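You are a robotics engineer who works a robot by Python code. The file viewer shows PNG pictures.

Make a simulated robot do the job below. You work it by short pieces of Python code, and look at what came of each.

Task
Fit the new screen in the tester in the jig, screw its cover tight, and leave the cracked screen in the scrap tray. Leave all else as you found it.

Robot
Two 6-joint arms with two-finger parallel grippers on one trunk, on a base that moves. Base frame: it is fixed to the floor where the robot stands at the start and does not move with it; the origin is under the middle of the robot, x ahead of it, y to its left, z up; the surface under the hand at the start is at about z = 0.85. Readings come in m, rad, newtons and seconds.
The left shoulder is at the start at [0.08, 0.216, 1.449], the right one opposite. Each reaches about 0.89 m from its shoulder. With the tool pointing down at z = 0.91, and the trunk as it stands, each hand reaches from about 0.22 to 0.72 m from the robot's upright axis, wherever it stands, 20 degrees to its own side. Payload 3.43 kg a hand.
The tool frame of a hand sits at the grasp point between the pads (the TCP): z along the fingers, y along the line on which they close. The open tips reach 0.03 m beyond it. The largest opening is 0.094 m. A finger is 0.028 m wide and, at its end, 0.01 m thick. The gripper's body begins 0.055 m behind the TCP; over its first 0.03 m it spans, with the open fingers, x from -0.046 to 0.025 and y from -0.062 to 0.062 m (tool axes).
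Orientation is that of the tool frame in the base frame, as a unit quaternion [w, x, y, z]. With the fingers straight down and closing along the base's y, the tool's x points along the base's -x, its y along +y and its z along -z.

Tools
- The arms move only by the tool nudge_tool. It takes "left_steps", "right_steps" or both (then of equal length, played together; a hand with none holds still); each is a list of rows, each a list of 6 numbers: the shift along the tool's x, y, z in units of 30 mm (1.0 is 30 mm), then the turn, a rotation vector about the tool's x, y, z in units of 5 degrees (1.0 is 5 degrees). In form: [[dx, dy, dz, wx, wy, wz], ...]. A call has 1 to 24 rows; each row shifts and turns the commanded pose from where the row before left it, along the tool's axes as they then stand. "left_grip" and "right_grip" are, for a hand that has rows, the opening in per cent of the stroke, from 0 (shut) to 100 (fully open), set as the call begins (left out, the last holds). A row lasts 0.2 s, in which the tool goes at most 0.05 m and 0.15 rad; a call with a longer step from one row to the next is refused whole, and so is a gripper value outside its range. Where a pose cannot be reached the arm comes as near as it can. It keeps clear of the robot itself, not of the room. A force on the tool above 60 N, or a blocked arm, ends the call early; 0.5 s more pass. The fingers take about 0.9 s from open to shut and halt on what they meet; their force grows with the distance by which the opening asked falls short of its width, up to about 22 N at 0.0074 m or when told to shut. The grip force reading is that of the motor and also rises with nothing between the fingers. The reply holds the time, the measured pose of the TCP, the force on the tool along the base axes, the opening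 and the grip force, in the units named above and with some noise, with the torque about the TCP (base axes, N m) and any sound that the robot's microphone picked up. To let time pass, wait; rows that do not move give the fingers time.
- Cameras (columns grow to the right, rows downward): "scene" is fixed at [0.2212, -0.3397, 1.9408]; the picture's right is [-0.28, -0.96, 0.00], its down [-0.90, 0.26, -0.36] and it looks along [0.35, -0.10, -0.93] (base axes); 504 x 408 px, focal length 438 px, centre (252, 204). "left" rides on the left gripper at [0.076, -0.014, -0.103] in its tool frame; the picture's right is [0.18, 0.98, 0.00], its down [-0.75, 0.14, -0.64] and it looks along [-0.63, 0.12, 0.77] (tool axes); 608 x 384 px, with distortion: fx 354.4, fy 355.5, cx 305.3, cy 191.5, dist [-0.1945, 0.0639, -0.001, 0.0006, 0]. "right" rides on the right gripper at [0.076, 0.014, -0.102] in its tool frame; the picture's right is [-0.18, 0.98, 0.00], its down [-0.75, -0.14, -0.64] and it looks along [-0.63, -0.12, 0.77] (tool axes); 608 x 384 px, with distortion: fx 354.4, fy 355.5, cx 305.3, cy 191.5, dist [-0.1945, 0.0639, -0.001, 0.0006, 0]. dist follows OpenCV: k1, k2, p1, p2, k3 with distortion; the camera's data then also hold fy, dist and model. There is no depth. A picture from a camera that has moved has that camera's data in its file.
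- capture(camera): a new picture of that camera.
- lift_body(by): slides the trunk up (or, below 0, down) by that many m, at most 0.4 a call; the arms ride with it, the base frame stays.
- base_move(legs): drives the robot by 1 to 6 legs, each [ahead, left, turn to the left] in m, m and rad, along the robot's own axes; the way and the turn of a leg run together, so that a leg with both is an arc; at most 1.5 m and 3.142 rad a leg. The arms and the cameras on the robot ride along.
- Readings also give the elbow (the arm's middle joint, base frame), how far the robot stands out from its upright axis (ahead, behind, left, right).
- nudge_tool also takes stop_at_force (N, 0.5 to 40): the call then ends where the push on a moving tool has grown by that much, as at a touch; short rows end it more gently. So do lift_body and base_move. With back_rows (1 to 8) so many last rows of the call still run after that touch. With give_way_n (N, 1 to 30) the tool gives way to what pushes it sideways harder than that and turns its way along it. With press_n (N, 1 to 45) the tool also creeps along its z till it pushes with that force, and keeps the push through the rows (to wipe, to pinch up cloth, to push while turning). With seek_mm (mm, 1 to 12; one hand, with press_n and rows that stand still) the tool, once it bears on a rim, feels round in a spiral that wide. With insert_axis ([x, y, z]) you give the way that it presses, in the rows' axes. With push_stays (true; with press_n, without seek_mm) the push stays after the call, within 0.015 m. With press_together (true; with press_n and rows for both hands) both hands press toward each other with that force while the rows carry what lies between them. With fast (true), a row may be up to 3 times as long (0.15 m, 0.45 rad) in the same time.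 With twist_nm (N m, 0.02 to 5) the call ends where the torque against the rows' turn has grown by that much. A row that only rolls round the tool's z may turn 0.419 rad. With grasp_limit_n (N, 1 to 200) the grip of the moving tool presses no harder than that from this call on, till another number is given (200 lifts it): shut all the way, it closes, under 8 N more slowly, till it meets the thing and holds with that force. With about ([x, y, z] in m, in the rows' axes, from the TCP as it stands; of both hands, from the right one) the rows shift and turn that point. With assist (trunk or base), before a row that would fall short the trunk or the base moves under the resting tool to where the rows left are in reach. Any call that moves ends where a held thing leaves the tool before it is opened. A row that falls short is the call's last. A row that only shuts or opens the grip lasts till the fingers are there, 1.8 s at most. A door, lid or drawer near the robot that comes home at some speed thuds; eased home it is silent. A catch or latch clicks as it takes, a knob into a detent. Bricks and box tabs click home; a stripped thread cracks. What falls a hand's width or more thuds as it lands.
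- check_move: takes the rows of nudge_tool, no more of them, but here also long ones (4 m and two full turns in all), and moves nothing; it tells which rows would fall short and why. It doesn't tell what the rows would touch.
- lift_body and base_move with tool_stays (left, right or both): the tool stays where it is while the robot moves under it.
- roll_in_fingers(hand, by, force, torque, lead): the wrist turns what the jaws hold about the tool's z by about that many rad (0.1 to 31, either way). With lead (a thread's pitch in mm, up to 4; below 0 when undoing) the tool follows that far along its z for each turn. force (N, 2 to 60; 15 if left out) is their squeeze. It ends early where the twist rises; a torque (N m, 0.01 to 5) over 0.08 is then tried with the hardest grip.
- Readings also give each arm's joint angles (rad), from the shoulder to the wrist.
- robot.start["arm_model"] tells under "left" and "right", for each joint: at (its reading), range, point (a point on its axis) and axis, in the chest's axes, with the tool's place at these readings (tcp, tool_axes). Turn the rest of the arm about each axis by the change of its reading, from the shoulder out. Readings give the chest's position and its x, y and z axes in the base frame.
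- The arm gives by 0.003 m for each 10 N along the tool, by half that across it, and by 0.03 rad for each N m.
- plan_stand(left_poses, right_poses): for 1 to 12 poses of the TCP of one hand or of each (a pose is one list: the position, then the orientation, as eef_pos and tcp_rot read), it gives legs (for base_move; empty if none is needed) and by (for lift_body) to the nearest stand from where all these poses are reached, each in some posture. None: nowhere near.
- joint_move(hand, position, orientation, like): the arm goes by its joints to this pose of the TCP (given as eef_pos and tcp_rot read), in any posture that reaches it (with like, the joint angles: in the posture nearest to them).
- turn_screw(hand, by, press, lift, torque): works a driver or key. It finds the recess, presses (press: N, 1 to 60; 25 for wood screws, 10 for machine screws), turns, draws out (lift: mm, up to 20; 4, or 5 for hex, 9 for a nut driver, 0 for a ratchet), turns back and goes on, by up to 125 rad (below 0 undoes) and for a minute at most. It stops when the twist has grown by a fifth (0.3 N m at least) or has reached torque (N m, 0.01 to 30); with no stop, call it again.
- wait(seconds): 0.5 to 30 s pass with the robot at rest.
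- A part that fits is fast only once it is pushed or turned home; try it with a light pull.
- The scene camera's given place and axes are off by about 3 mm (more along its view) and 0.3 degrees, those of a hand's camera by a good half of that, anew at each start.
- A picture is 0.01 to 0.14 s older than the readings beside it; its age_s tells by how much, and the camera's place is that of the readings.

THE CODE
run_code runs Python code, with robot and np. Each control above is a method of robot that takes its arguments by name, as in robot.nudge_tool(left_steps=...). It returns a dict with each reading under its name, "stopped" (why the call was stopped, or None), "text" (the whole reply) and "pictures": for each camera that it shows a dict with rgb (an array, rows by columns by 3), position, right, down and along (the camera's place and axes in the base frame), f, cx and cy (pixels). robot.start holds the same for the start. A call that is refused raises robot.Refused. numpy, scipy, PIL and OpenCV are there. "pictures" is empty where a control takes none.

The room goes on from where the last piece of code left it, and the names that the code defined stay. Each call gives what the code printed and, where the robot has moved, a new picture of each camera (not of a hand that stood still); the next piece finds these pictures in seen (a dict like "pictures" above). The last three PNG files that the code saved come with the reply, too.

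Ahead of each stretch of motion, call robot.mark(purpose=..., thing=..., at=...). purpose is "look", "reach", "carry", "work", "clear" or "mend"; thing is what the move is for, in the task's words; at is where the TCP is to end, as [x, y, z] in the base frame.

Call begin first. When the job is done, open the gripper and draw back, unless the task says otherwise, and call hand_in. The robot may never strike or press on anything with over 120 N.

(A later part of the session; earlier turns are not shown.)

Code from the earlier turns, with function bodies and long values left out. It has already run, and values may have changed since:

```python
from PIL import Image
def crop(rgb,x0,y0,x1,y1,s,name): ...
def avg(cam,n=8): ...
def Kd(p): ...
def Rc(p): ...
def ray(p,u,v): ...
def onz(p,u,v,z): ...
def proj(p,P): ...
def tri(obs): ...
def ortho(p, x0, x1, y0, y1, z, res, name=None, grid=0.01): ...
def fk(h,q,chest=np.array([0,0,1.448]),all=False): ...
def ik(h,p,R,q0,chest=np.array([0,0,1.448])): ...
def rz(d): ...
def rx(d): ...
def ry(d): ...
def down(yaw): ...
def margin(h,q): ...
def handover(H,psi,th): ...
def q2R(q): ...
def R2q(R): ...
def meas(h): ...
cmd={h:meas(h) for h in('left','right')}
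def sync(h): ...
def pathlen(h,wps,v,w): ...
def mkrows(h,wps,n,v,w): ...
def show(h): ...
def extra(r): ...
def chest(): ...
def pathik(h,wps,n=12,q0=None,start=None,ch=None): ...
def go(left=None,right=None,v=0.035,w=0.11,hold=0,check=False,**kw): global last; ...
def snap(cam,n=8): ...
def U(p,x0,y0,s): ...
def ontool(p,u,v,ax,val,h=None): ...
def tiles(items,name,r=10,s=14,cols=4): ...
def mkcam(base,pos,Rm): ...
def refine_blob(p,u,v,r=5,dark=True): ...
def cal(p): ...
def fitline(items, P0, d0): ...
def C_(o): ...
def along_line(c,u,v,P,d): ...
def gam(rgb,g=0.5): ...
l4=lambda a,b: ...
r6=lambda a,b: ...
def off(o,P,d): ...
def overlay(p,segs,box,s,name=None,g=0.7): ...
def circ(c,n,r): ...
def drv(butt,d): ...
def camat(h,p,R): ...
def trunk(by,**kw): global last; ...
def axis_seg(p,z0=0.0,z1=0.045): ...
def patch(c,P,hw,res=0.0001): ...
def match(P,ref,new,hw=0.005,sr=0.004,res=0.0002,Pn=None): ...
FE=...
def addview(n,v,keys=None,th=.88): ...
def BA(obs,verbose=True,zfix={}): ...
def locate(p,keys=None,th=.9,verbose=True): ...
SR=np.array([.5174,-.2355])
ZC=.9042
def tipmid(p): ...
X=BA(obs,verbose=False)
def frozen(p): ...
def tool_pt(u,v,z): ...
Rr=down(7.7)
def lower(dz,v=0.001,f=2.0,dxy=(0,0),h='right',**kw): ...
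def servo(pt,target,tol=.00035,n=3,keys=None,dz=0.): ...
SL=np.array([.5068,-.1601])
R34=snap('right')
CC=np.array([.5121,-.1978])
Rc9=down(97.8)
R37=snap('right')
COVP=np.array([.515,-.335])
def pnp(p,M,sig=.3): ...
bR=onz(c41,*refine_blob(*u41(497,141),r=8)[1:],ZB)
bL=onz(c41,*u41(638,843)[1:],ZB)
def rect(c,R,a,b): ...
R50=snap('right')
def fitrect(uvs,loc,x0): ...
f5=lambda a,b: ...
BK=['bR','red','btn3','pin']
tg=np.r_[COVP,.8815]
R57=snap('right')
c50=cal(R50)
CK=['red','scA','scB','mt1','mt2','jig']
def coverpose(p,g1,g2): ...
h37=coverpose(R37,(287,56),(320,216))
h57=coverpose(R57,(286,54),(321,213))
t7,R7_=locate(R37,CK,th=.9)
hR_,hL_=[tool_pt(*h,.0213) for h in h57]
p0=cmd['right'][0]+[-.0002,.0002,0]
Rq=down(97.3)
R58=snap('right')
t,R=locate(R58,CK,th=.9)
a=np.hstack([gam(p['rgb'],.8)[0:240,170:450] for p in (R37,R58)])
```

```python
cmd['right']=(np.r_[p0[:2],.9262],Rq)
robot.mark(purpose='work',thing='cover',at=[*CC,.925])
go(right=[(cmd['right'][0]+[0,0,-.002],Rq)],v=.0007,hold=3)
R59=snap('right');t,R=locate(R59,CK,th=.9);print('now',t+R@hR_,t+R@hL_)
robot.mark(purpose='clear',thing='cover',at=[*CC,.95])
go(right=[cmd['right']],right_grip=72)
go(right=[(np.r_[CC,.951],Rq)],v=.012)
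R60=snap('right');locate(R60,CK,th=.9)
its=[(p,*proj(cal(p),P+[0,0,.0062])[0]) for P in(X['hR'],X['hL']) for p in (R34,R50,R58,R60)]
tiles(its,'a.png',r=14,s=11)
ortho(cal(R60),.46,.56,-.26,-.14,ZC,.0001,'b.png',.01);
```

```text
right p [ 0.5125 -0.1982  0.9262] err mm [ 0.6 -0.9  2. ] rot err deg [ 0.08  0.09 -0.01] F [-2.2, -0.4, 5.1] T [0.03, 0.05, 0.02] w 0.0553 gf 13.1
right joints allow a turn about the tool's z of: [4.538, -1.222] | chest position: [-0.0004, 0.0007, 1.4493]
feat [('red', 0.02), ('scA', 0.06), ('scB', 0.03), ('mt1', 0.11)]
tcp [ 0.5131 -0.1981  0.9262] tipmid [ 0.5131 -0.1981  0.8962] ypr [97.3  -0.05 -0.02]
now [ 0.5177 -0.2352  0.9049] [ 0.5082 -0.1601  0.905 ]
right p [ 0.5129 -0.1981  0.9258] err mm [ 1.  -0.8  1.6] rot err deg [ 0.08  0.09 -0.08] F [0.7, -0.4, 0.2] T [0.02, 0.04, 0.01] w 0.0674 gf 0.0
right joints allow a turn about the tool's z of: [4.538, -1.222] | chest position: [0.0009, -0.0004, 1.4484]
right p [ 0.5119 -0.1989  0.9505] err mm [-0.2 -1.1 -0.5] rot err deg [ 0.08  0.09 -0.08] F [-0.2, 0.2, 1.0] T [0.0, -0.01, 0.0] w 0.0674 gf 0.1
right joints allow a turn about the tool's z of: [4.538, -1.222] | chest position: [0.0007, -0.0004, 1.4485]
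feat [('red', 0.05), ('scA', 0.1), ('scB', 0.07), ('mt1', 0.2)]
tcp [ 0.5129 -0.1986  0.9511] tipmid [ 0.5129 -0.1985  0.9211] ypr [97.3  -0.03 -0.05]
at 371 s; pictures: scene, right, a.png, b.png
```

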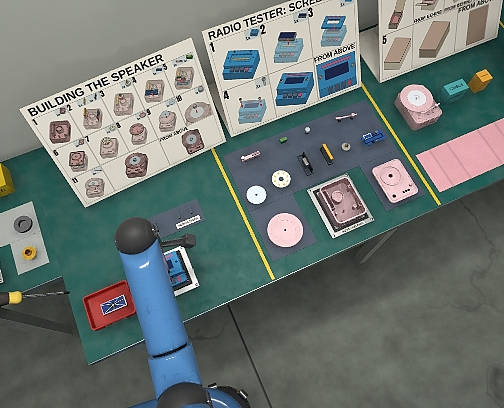

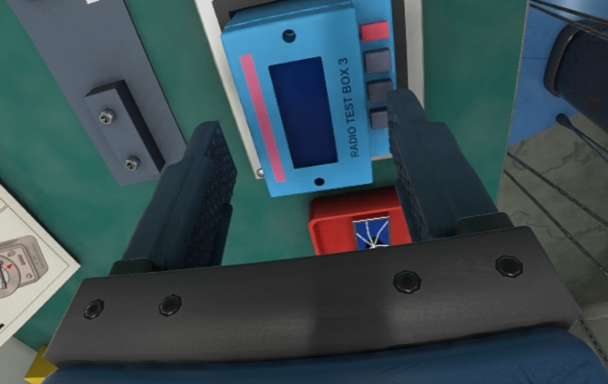

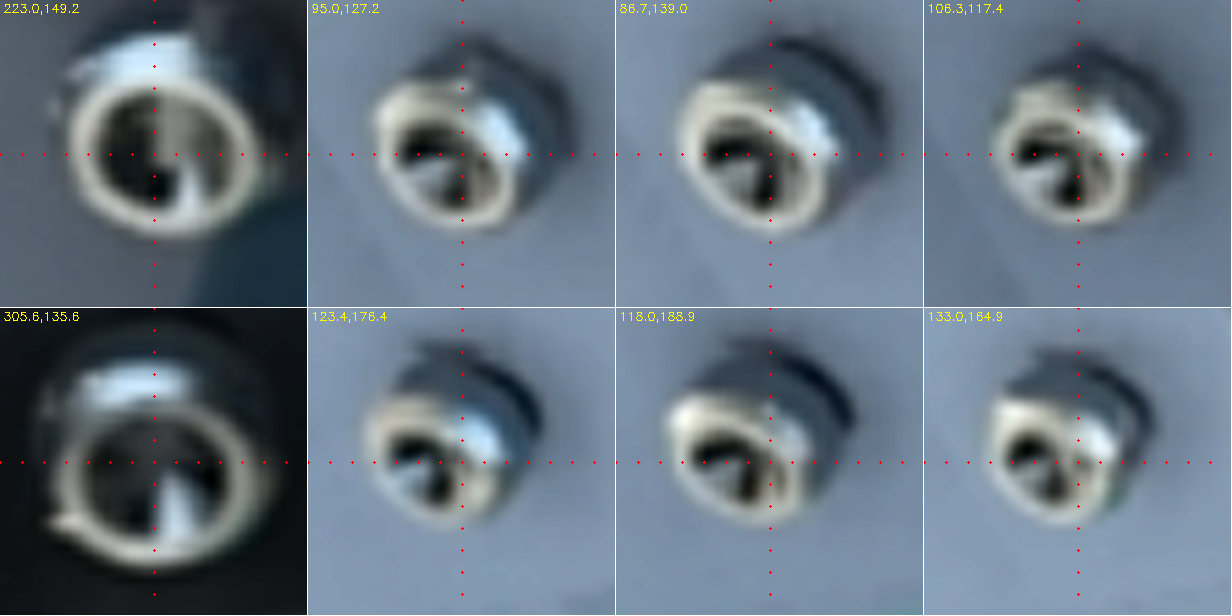

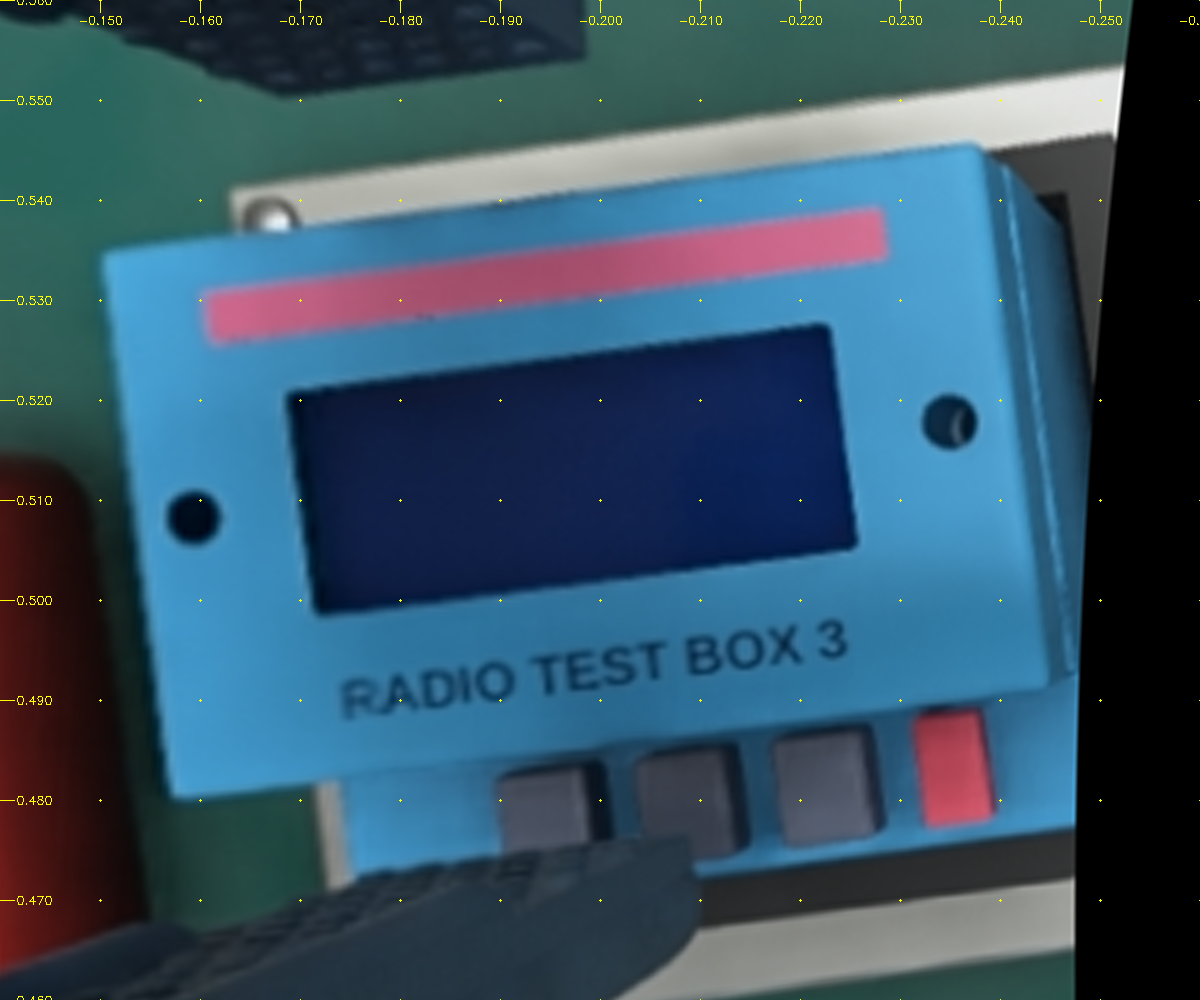

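```python
dd=[(.8,.3),(-1.4,1.2),(-1.3,1.3),(-1.4,1.0),(0,1.9),(-2.8,.7),(-2.8,.6),(-2.4,.7)]
oo=[C_((p,u+a,v+b)) for (p,u,v),(a,b) in zip(its,dd)]
HA=tri(oo[:4]+oo[:1]*2);HB=tri(oo[4:]+oo[4:5]*2);print(HA,HA[0]-X['hR']);print(HB,HB[0]-X['hL'])
```

```text
(array([ 0.6331, -0.1888,  0.8716]), [array([-0.1,  0.9]), array([ 0.7, -0.2]), array([ 0.6, -0.3]), array([ 0.8, -0.1]), array([-0.1,  0.9]), array([-0.1,  0.9])]) [0.0004 0.0003 0.0067]
(array([ 0.6291, -0.1538,  0.8715]), [array([-0.1,  1.1]), array([ 0.8, -0.2]), array([ 0.8, -0.1]), array([ 0.5, -0.3]), array([-0.1,  1.1]), array([-0.1,  1.1])]) [ 0.0011 -0.0001  0.0067]
at 371 s; pictures: none, as the robot has not moved
```

```python
tg=np.r_[X['hR'][:2],.867+.03]
robot.mark(purpose='reach',thing='right cover screw',at=tg.tolist())
go(right=[([.60,-.192,.945],down(35)),(tg+[0,0,.02],Rr),(tg+[0,0,.01],Rr)],v=0.025,w=.12,right_grip=20)
R61=snap('right');t,R=locate(R61,['lab1','lab2'])
print(onz(cal(R61),*proj(cal(R61),X['hR']+[0,0,.0063])[0],.8712))
overlay(R61,[circ(X['hR']+[0,0,.0063],[0,0,1],.003),circ(X['hL']+[0,0,.0063],[0,0,1],.003)]+axis_seg(R61)[2],(270,80,420,160),8,'a.png');
```

```text
right p [ 0.6333 -0.1902  0.9072] err mm [ 0.6 -1.   0.2] rot err deg [-0.02  0.23  0.32] F [0.4, -0.2, 0.3] T [0.01, 0.01, 0.0] w 0.0186 gf 0.1
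right joints allow a turn about the tool's z of: [2.967, -2.793] | chest position: [0.0009, -0.0005, 1.4485]
feat [('lab1', 0.05), ('lab2', 0.02)]
tcp [ 0.6326 -0.19    0.9064] tipmid [ 0.6326 -0.19    0.8764] ypr [ 7.78  0.09 -0.01]
[ 0.6328 -0.1892  0.8712]
at 375 s; pictures: scene, right, a.png
```

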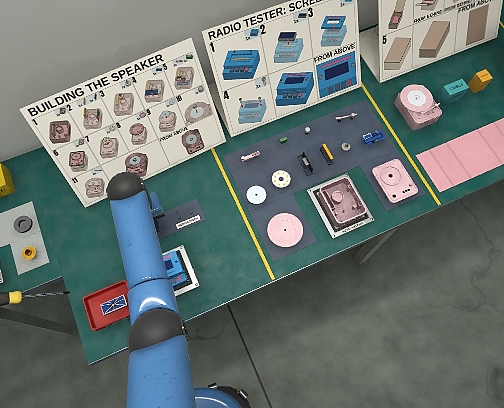

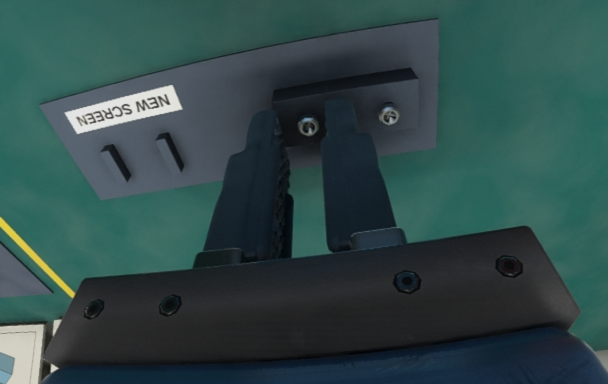

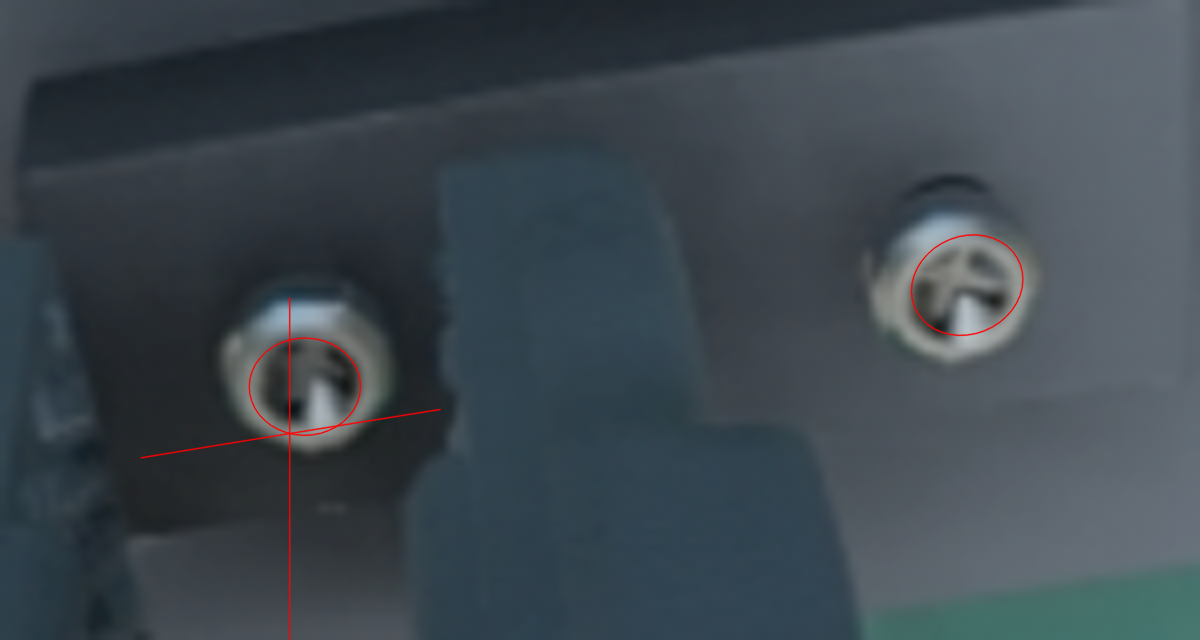

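```python
tg2=tg+[0.0001,.0005,.0002]
go(right=[(tg2,Rr)],v=.004)
R62=snap('right');t,R=locate(R62,['lab1','lab2'])
go(right=[cmd['right']],right_grip=0,grasp_limit_n=16)
R63=snap('right');t,R=locate(R63,['lab1','lab2'])
ztip=(t[2]-(.8712-.0195));print('ztip',ztip,'hole in tool',R.T@(X['hR']-t))
robot.mark(purpose='carry',thing='right cover screw',at=[*SR,.938])
go(right=[(tg2+[0,0,.018],Rr)],v=.005)
R64=snap('right')
SR2=np.array([.5176,-.2352]);tg=np.r_[SR2,ZC+ztip+.013]
go(right=[([.615,-.196,.955],Rr),([.58,-.21,.966],Rr),(tg+[.005,0,.003],Rr),(tg,Rr)],v=.022)
R65=snap('right');t,R=locate(R65,['t1','t2','t3','pk2'])
a=np.hstack([overlay(p,axis_seg(p)[2]+([circ(np.r_[SR,ZC],[0,0,1],.0027)] if p is R65 else []),(280,90,330,160),8) for p in(R62,R63,R64,R65)]);Image.fromarray(a).save('a.png')
```

```text
right p [ 0.6326 -0.1896  0.8969] err mm [-0.2 -0.9 -0.3] rot err deg [-0.02  0.23  0.32] F [0.3, 0.0, -0.3] T [0.02, -0.01, 0.02] w 0.0186 gf 0.0
right joints allow a turn about the tool's z of: [2.967, -2.793] | chest position: [0.0009, -0.0004, 1.4485]
feat [('lab1', 0.11), ('lab2', 0.15)]
tcp [ 0.6334 -0.19    0.8965] tipmid [ 0.6333 -0.19    0.8665] ypr [7.93 0.08 0.11]
right p [ 0.6323 -0.1892  0.8972] err mm [-0.5 -0.5  0. ] rot err deg [-0.02  0.23  0.32] F [-0.5, -0.1, 1.0] T [0.0, 0.01, -0.02] w 0.008 gf 15.3
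right joints allow a turn about the tool's z of: [2.967, -2.793] | chest position: [0.0007, -0.0005, 1.4485]
feat [('lab1', 0.12), ('lab2', 0.16)]
tcp [ 0.6331 -0.1896  0.8968] tipmid [ 0.6331 -0.1896  0.8668] ypr [7.92 0.11 0.08]
ztip 0.045112794853187754 hole in tool [0.0003 0.0005 0.0319]
right p [ 0.6337 -0.1898  0.9149] err mm [ 0.9 -1.1 -0.3] rot err deg [-0.02  0.23  0.32] F [-0.8, 0.3, -0.1] T [0.03, 0.04, -0.02] w 0.008 gf 15.2
right joints allow a turn about the tool's z of: [2.967, -2.793] | chest position: [0.0008, -0.0005, 1.4485]
right p [ 0.5185 -0.2371  0.9626] err mm [ 0.9 -1.9  0.3] rot err deg [-0.02  0.23  0.45] F [0.7, 0.3, -0.8] T [0.0, -0.04, 0.03] w 0.008 gf 15.7
right joints allow a turn about the tool's z of: [3.142, -2.793] | chest position: [0.0006, -0.0005, 1.4485]
feat [('t1', 0.28), ('t2', 0.12), ('t3', 0.2), ('pk2', 0.59)]
tcp [ 0.5173 -0.2366  0.9615] tipmid [ 0.5172 -0.2366  0.9315] ypr [ 8.31  0.23 -0.13]
at 380 s; pictures: scene, right, a.png
```

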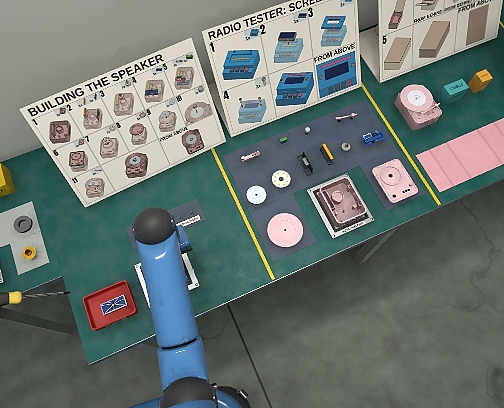

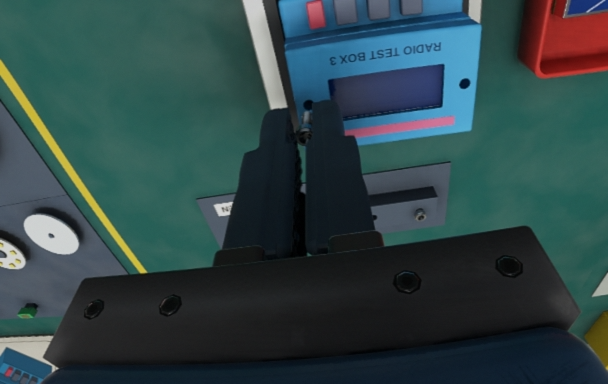

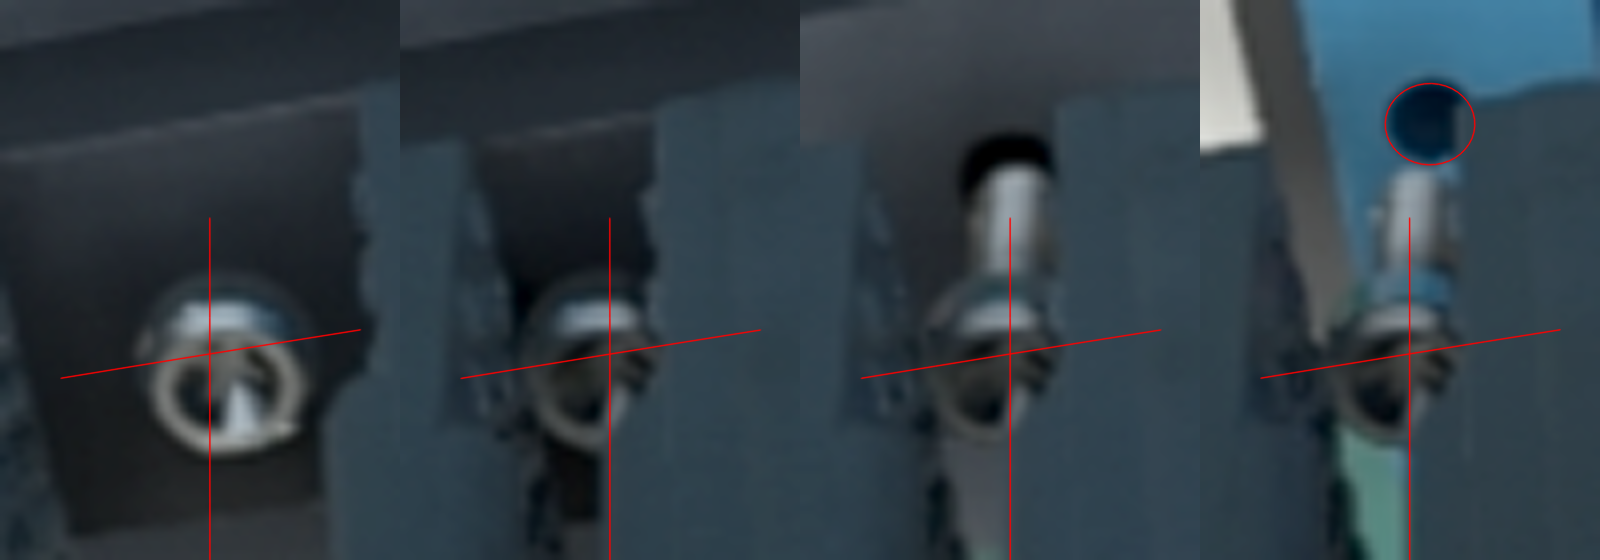

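```python
c65=cal(R65)
cR=onz(c65,280+227/8-.5,90+121/8-.5,ZC);cL=onz(c65,*refine_blob(R65,465,84,9)[1:],ZC);print(cR,cL,np.linalg.norm(cR-cL))
for k in('t1','t2','t3','pk2'): FE['n'+k]=(FE[k][0],frozen(R65))
FE['hcL']=(cL,frozen(R65));FE['nred']=(onz(c65,316,16,.8846),frozen(R65));FE['nwin']=(onz(c65,442,66,ZC),frozen(R65))
NK=['nt1','nt2','nt3','npk2','hcL','nred']
st=tool_pt(280+213/8-.5,90+204/8-.5,.0451);print(st)
t,R=R65['tcp'];e=cR-(t+R@st);print(e)
go(right=[(cmd['right'][0]+[e[0]*.7,e[1]*.7,e[2]+.002],Rr)],v=.003)
R66=snap('right');t,R=locate(R66,NK);e=cR-(t+R@st);print(e)
overlay(R66,[circ(cR,[0,0,1],.0027)],(280,90,330,160),8,'a.png');
```

```text
[ 0.5172 -0.2357  0.9042] [ 0.507  -0.1604  0.9042] 0.07596894725433997
[0.0008 0.0003 0.0451]
[ 0.0008  0.0008 -0.0122]
right p [ 0.518  -0.2346  0.9518] err mm [-0.2  0.  -0.3] rot err deg [-0.02  0.23  0.32] F [0.2, -0.8, -0.4] T [0.03, -0.04, -0.01] w 0.008 gf 15.2
right joints allow a turn about the tool's z of: [3.142, -2.793] | chest position: [0.0008, -0.0005, 1.4485]
feat [('nt1', 0.18), ('nt2', 0.13), ('nt3', 0.1), ('npk2', 0.13), ('hcL', 0.13), ('nred', 0.14)]
tcp [ 0.5184 -0.2358  0.9509] tipmid [ 0.5183 -0.2358  0.9209] ypr [ 8.2   0.17 -0.06]
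[-0.0003 -0.0001 -0.0016]
at 382 s; pictures: scene, right, a.png
```

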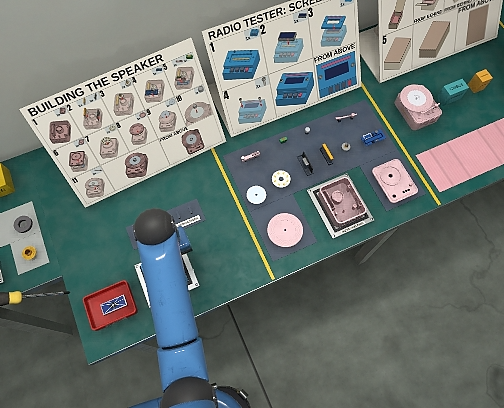

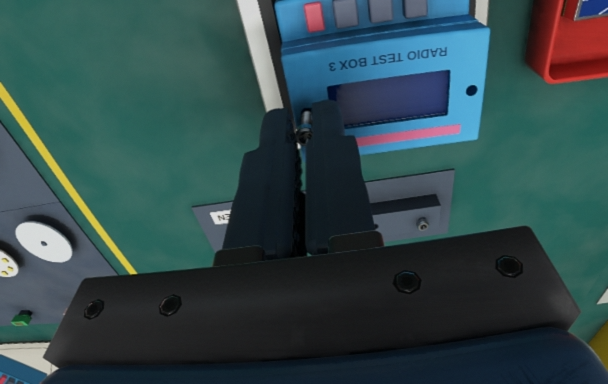

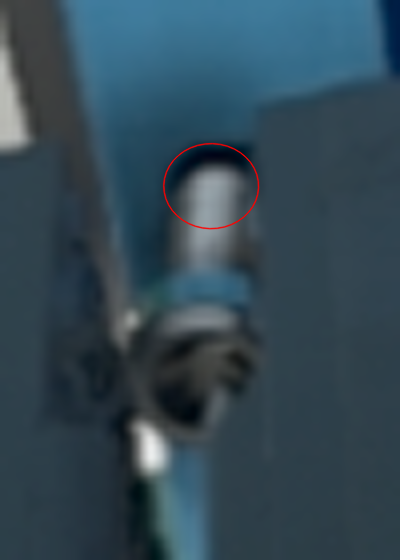

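```python
p0=cmd['right'][0]+[-.0001,0,0]
go(right=[(p0+[0,0,-.001],Rr),(p0+[0,0,-.0155],Rr)],v=.00068,stop_at_force=2.5)
R67=snap('right');t,R=locate(R67,NK);e=cR-(t+R@st);print(e,p0)
a=np.hstack([overlay(p,[circ(cR,[0,0,1],.0027)],(280,90,330,160),8) for p in(R66,R67)]);Image.fromarray(a).save('a.png')
```

```text
right p [ 0.5181 -0.2353  0.9378] err mm [ 0.  -0.7  1.2] rot err deg [-0.02  0.23  0.32] F [-1.0, 0.0, 0.7] T [0.03, 0.03, 0.05] w 0.008 gf 16.1
right joints allow a turn about the tool's z of: [3.142, -2.793] | chest position: [0.0005, -0.0005, 1.4485] | stopped in row 21 (right hand): the force on the tool changed by as much as was asked; the commanded pose now lies on the row's line, as far along as the tool got
STOPPED stopped in row 21 (right hand): the force on the tool changed by as much as was asked; the commanded pose now lies on the row's line, as far along as the tool got
feat [('nt1', 0.54), ('nt2', 0.4), ('nt3', 0.27), ('npk2', 0.39), ('hcL', 0.31), ('nred', 1.22)]
tcp [ 0.5181 -0.2354  0.9374] tipmid [ 0.5179 -0.2354  0.9074] ypr [7.82 0.2  0.06]
[ 0.0001 -0.0005  0.0119] [ 0.5181 -0.2346  0.9521]
at 386 s; pictures: scene, right, a.png
```

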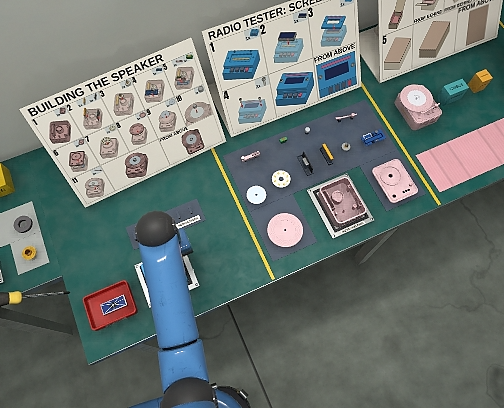

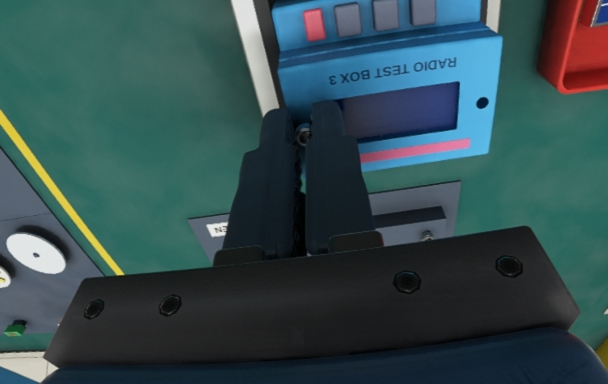

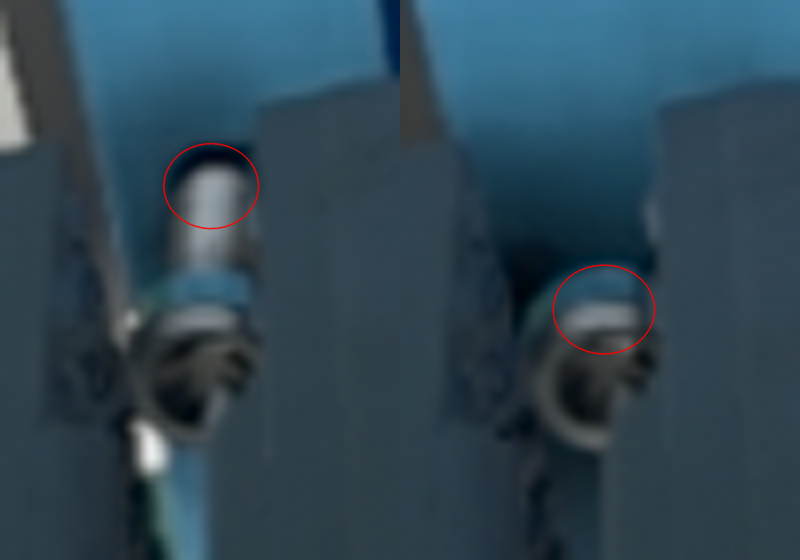

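```python
robot.mark(purpose='work',thing='right cover screw',at=[*SR,.935])
last=robot.roll_in_fingers(hand='right',by=22,force=15,lead=0.7);extra(last);show('right');print(last['time_s'],last['right_joint angles']);sync('right')
R68=snap('right');locate(R68,NK+['pk1','hR','lab2'],th=.85)
overlay(R68,[circ(np.r_[cR[:2],.9095],[0,0,1],.003)]+axis_seg(R68)[2],(270,90,340,160),8,'a.png');
```

```text
chest position: [0.0009, -0.0005, 1.4484] | fingers rolled: 21.991 | strokes: 9
right p [ 0.5176 -0.2364  0.9365] err mm [-0.5 -1.1 -1.3] rot err deg [-0.16 -1.04 -1.95] F [-0.5, 0.4, -0.2] T [0.02, 0.0, -0.01] w 0.0152 gf 0.1
435.1 [0.045, 0.227, 0.0, 1.58, -0.002, -1.792, -0.154]
feat [('nt1', 0.4), ('nt2', 0.35), ('nt3', 0.3), ('npk2', 0.34), ('hcL', 0.21), ('nred', 1.22)]
tcp [ 0.517  -0.2355  0.9352] tipmid [ 0.5174 -0.2355  0.9052] ypr [ 5.97 -0.73 -0.17]
at 435 s; pictures: scene, right, a.png
```

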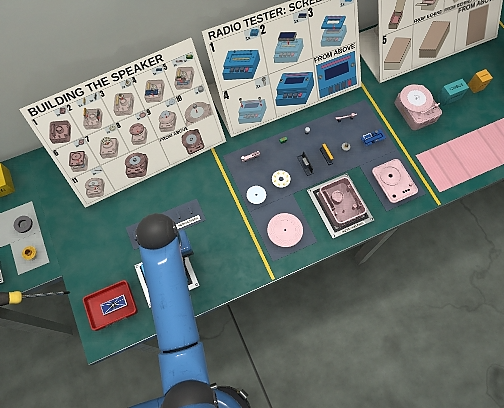

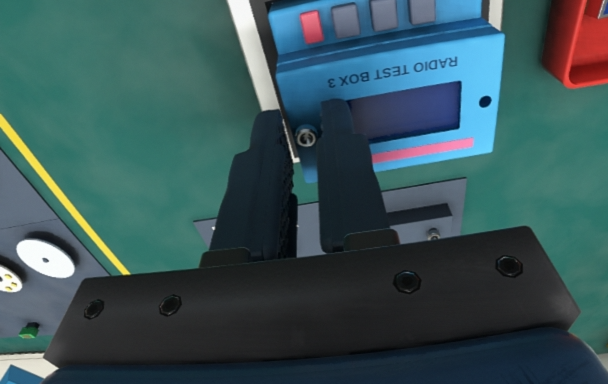

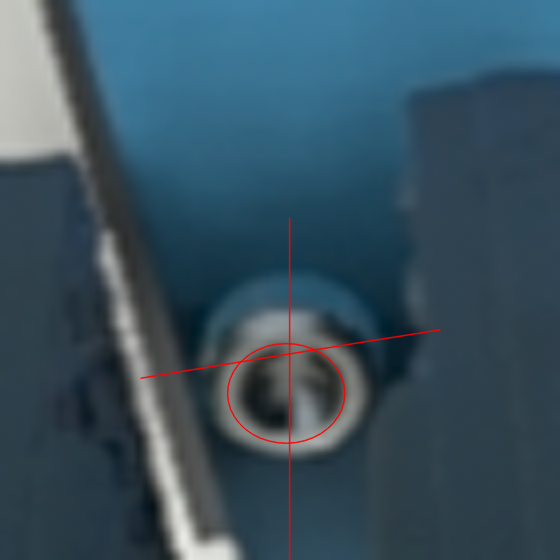

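```python
R70=down(70);tg=np.r_[X['hL'][:2]+[.0002,.0004],.8672+.03]
robot.mark(purpose='reach',thing='left cover screw',at=tg.tolist())
go(right=[(cmd['right'][0]+[0,0,.016],Rr),([.59,-.18,.948],down(50)),(tg+[0,0,.02],R70),(tg+[0,0,.01],R70)],v=0.02,right_grip=20)
R69=snap('right');t,R=locate(R69,['lab1','lab2','hR'])
overlay(R69,[circ(X['hR'],[0,0,1],.003),circ(X['hL']+[0,0,.0063],[0,0,1],.003)]+axis_seg(R69)[2],(230,40,360,160),7,'a.png');
```

```text
right p [ 0.6263 -0.1525  0.9069] err mm [-1.9  0.8 -0.3] rot err deg [ 0.07 -0.09  0.21] F [-0.3, 0.4, 0.6] T [-0.06, 0.0, -0.01] w 0.019 gf 0.1
right joints allow a turn about the tool's z of: [4.014, -1.745] | chest position: [0.0005, -0.0005, 1.4485]
feat [('hR', 0.04)]
tcp [ 0.6273 -0.1527  0.9057] tipmid [ 0.6274 -0.1526  0.8757] ypr [70.21 -0.11 -0.05]
at 438 s; pictures: scene, right, a.png
```

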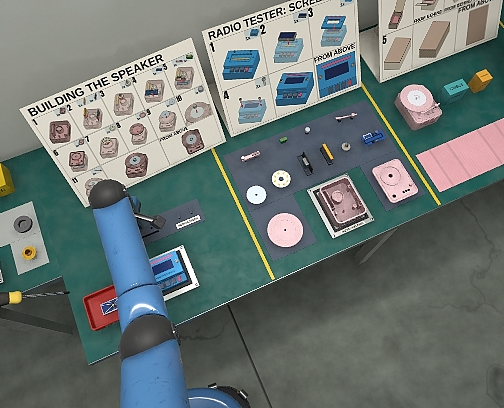

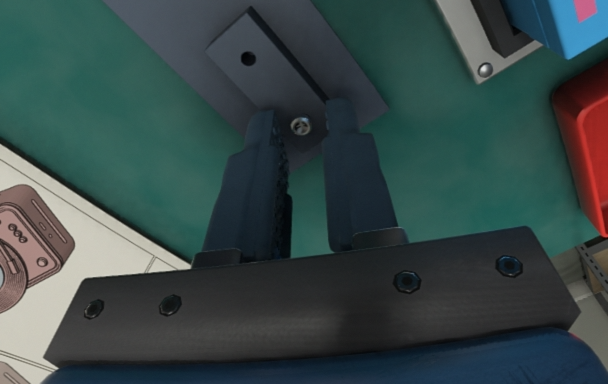

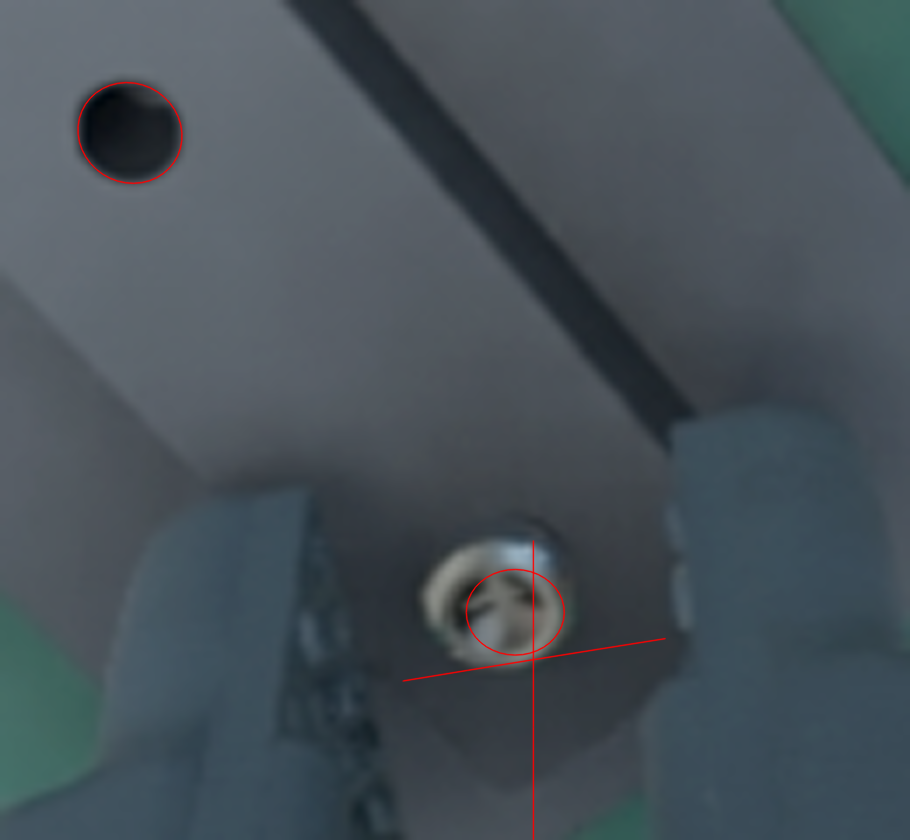

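```python
tg2=tg+[0.0005,-.0007,.0009]
go(right=[(tg2,R70)],v=.004)
Ra=snap('right');t,R=locate(Ra,['hR'])
go(right=[cmd['right']],right_grip=0,grasp_limit_n=16)
Rb=snap('right');t,R=locate(Rb,['hR'])
ztip=(t[2]-(.8712-.0195));print('ztip',ztip,'hole in tool',R.T@(X['hL']-t))
robot.mark(purpose='carry',thing='left cover screw',at=[*SL,.938])
go(right=[(tg2+[0,0,.018],R70)],v=.005)
Rd=snap('right')
tg=np.r_[SL+[.001,.0005],ZC+ztip+.014]
go(right=[([.61,-.155,.956],down(62)),([.575,-.157,.967],down(40)),(tg+[.005,0,.003],Rr),(tg,Rr)],v=.022)
R71=snap('right');NK2=['nt1','nt2','nt3','nred','pk1'];t,R=locate(R71,NK2)
a=np.hstack([overlay(p,axis_seg(p)[2]+([circ(cL,[0,0,1],.0027)] if p is R71 else []),(280,90,330,160),8) for p in(Ra,Rb,Rd,R71)]);Image.fromarray(a).save('a.png')
```

```text
right p [ 0.6277 -0.1527  0.8977] err mm [-1.   1.3 -0.4] rot err deg [ 0.16 -0.03  0.21] F [-0.1, 0.0, 0.6] T [0.03, 0.0, 0.02] w 0.019 gf 0.0
right joints allow a turn about the tool's z of: [4.014, -1.745] | chest position: [0.0009, -0.0004, 1.4485]
feat [('hR', 0.02)]
tcp [ 0.6275 -0.1526  0.898 ] tipmid [ 0.6275 -0.1526  0.868 ] ypr [70.21 -0.03 -0.03]
right p [ 0.6277 -0.1523  0.8976] err mm [-1.   1.7 -0.5] rot err deg [ 0.16 -0.03  0.21] F [-0.1, -0.4, 0.8] T [0.01, 0.02, 0.0] w 0.0083 gf 15.4
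right joints allow a turn about the tool's z of: [4.014, -1.745] | chest position: [0.0007, -0.0004, 1.4485]
feat [('hR', 0.03)]
tcp [ 0.6275 -0.1523  0.8979] tipmid [ 0.6275 -0.1523  0.8679] ypr [70.21 -0.02 -0.02]
ztip 0.04616523362460678 hole in tool [ 0.0012 -0.001   0.033 ]
right p [ 0.6283 -0.1531  0.9155] err mm [-0.4  0.9 -0.6] rot err deg [ 0.07 -0.09  0.21] F [-0.3, 0.2, -0.3] T [-0.01, 0.01, 0.01] w 0.0083 gf 15.5
right joints allow a turn about the tool's z of: [4.014, -1.745] | chest position: [0.0008, -0.0004, 1.4485]
right p [ 0.5064 -0.1587  0.9641] err mm [-1.4  0.9 -0.3] rot err deg [0.22 0.13 0.1 ] F [-0.1, 0.1, -0.1] T [0.0, -0.01, 0.01] w 0.0083 gf 14.9
right joints allow a turn about the tool's z of: [2.967, -2.967] | chest position: [0.0004, -0.0004, 1.4485]
feat [('pk1', 0.2), ('nt2', 0.16), ('nt3', 0.14)]
tcp [ 0.506  -0.1582  0.9647] tipmid [ 0.5059 -0.158   0.9347] ypr [7.73 0.05 0.36]
at 445 s; pictures: scene, right, a.png
```

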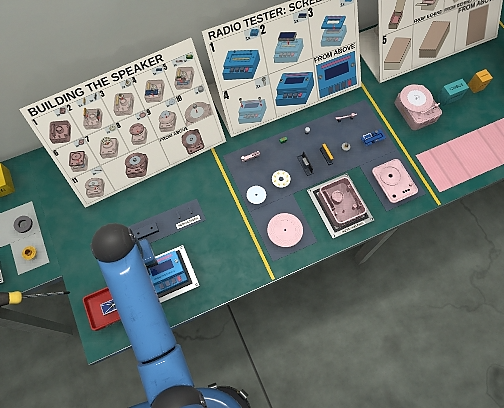

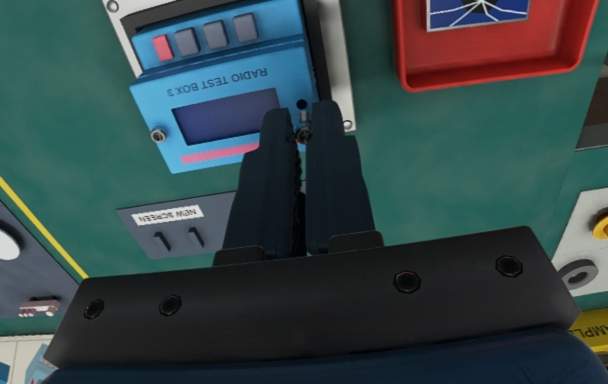

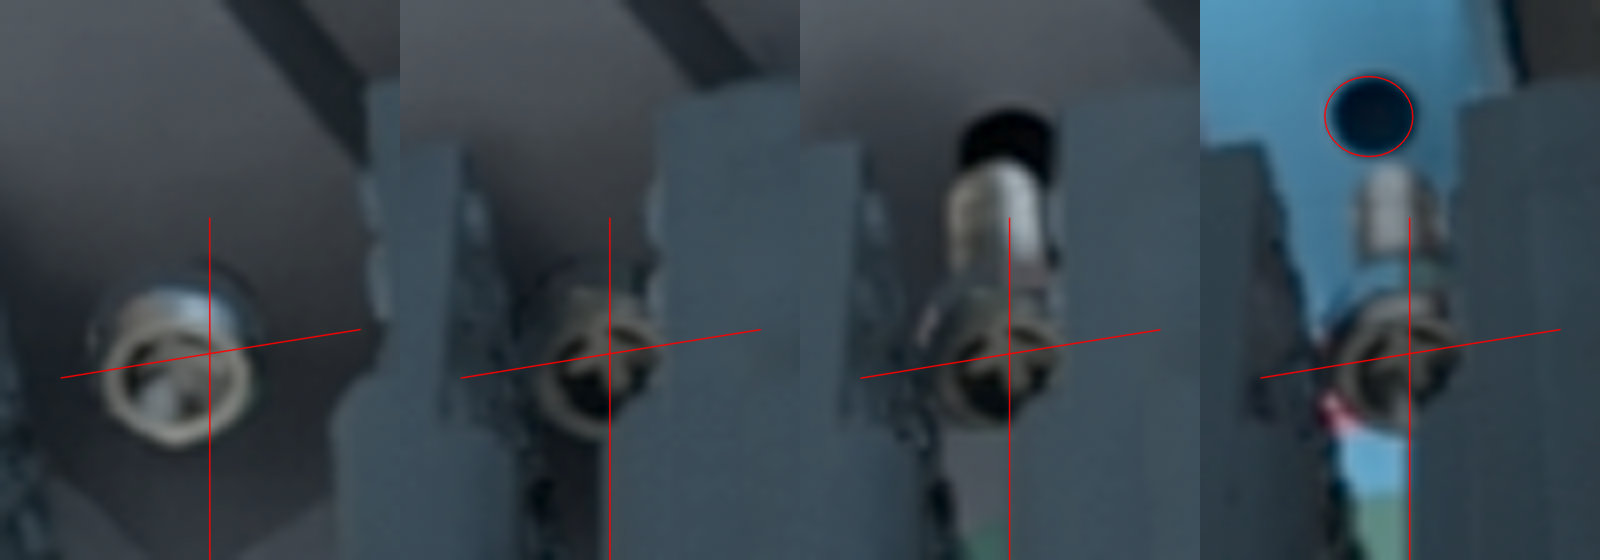

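```python
c71=cal(R71);cL2=onz(c71,280+173/8-.5,90+116/8-.5,ZC);print(cL2)
for k,uv,z in[('m1',(177,90),ZC),('m2',(215,81),ZC),('m3',(240,77),ZC),('mpk',(186,159),ZC),('mred',(163,47),.8846),('mlab',(142,217),.8515),('mwin',(173,109),ZC)]: FE[k]=(onz(c71,*uv,z),frozen(R71))
MK=['m1','m2','m3','mpk','mred','mlab','mwin']
st2=tool_pt(280+194/8-.5,90+198/8-.5,.0462);print(st2)
t,R=R71['tcp'];e=cL2-(t+R@st2);print(e)
go(right=[(cmd['right'][0]+[e[0]*.8,e[1]*.8,e[2]+.002],Rr)],v=.003)
R72=snap('right');t,R=locate(R72,MK);e=cL2-(t+R@st2);print(e)
overlay(R72,[circ(cL2,[0,0,1],.0027)],(280,90,330,160),8,'a.png');
```

```text
[ 0.507  -0.1601  0.9042]
[ 0.0008 -0.0008  0.0462]
[ 0.0017 -0.0014 -0.0143]
right p [ 0.5094 -0.1614  0.9521] err mm [ 0.2 -0.7 -0. ] rot err deg [0.22 0.13 0.1 ] F [-0.4, -1.4, -1.0] T [0.0, 0.01, 0.02] w 0.0083 gf 15.1
right joints allow a turn about the tool's z of: [2.967, -2.967] | chest position: [0.0008, -0.0004, 1.4485]
feat [('m1', 0.05), ('m2', 0.05), ('m3', 0.14), ('mpk', 0.05), ('mred', 0.56), ('mlab', 0.09), ('mwin', 0.03)]
tcp [ 0.5077 -0.1601  0.9522] tipmid [ 0.5076 -0.1599  0.9222] ypr [7.88 0.2  0.31]
[ 0.0001  0.0006 -0.0018]
at 446 s; pictures: scene, right, a.png
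```

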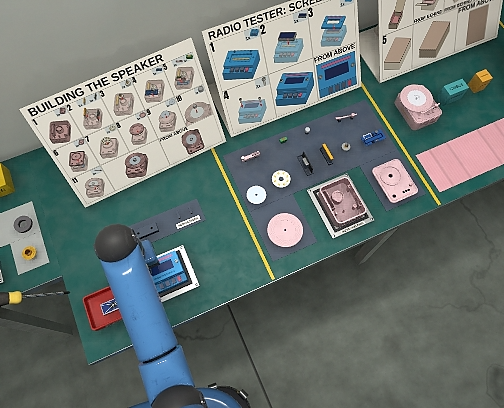

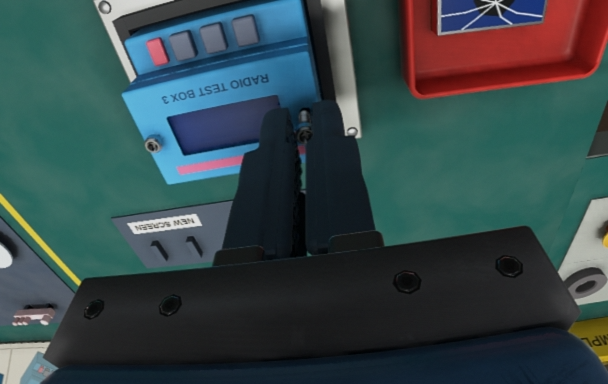

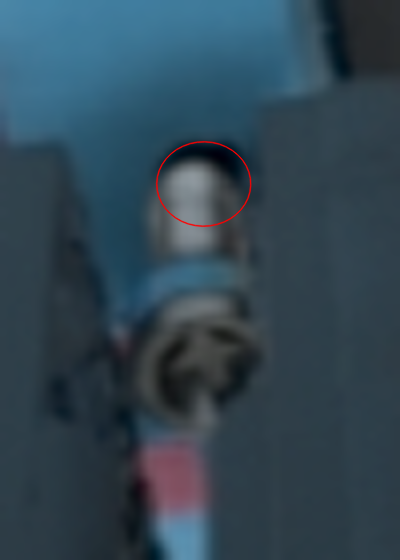

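```python
p0=cmd['right'][0]+[0,.0003,0]
go(right=[(p0+[0,0,-.0004],Rr),(p0+[0,0,-.0157],Rr)],v=.0007,stop_at_force=2.5)
R73=snap('right');t,R=locate(R73,MK);e=cL2-(t+R@st2);print(e,p0)
a=np.hstack([overlay(p,[circ(cL2,[0,0,1],.0027)],(280,90,330,160),8) for p in(R72,R73)]);Image.fromarray(a).save('a.png')
```

```text
right p [ 0.5079 -0.1621  0.9384] err mm [-1.3 -1.7  2. ] rot err deg [0.11 0.01 0.21] F [-0.7, 0.2, -0.2] T [-0.03, 0.02, 0.01] w 0.0083 gf 14.9
right joints allow a turn about the tool's z of: [2.967, -2.967] | chest position: [0.0005, -0.0004, 1.4485] | stopped in row 21 (right hand): the force on the tool changed by as much as was asked; the commanded pose now lies on the row's line, as far along as the tool got
STOPPED stopped in row 21 (right hand): the force on the tool changed by as much as was asked; the commanded pose now lies on the row's line, as far along as the tool got
feat [('m1', 0.08), ('m2', 0.05), ('m3', 0.06), ('mpk', 0.15), ('mred', 0.23), ('mlab', 0.31), ('mwin', 0.08)]
tcp [ 0.5076 -0.1603  0.9386] tipmid [ 0.5075 -0.1601  0.9086] ypr [7.98 0.13 0.29]
[0.0001 0.0008 0.0118] [ 0.5092 -0.1604  0.9521]
at 451 s; pictures: scene, right, a.png
```

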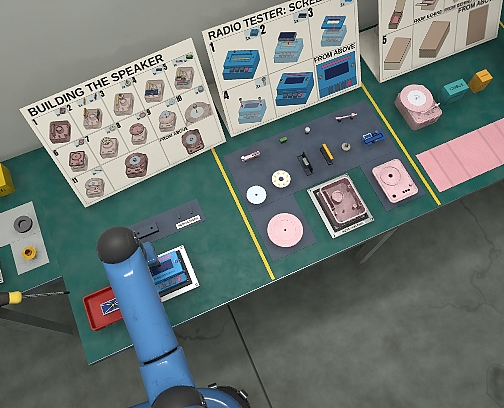

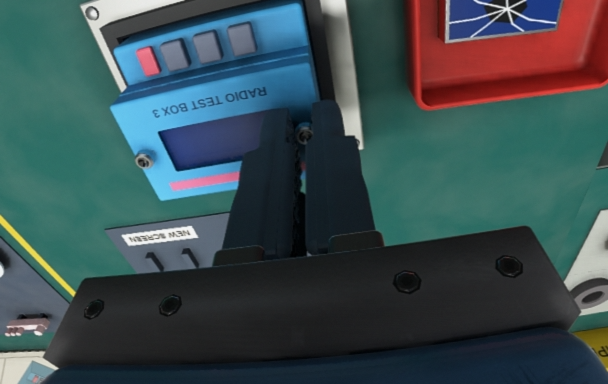

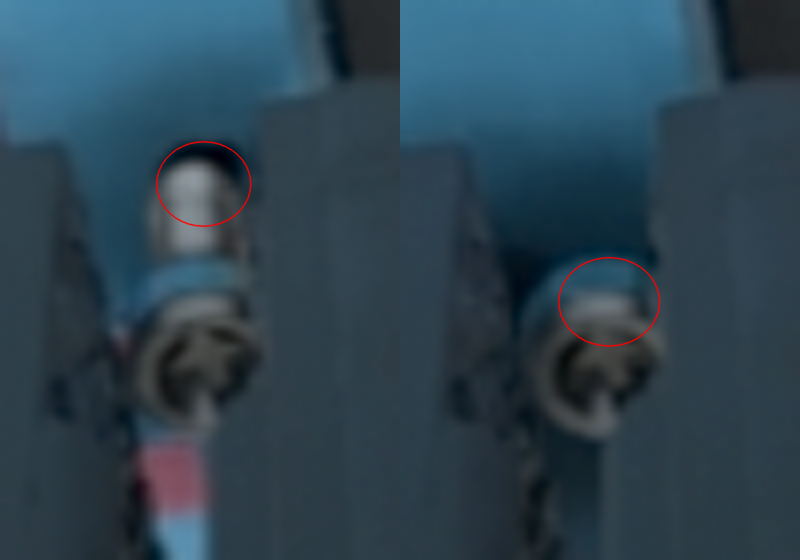

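```python
robot.mark(purpose='work',thing='left cover screw',at=[*SL,.935])
last=robot.roll_in_fingers(hand='right',by=25,force=15,lead=0.8);extra(last);show('right');print(last['time_s'],last['right_joint angles']);sync('right')
R74=snap('right');locate(R74,MK,th=.85)
overlay(R74,[circ(np.r_[cL2[:2],.9095],[0,0,1],.003),circ(np.r_[cR[:2],.9095],[0,0,1],.003)]+axis_seg(R74)[2],(120,90,340,190),6,'a.png');
```

```text
chest position: [0.0007, -0.0004, 1.4485] | fingers rolled: 24.993 | strokes: 10
right p [ 0.5075 -0.1603  0.9349] err mm [-0.4  1.8 -3.5] rot err deg [-0.5   0.53  6.91] F [0.6, 0.0, 0.3] T [0.0, 0.0, 0.04] w 0.0151 gf 0.0
505.8 [-0.131, 0.222, 0.0, 1.587, -0.007, -1.817, -0.127]
feat [('m1', 0.17), ('m2', 0.04), ('m3', 0.05), ('mpk', 0.42), ('mred', 0.69), ('mlab', 0.21), ('mwin', 0.21)]
tcp [ 0.507  -0.1599  0.9362] tipmid [ 0.5067 -0.1601  0.9062] ypr [14.78  0.74 -0.2 ]
at 506 s; pictures: scene, right, a.png
```

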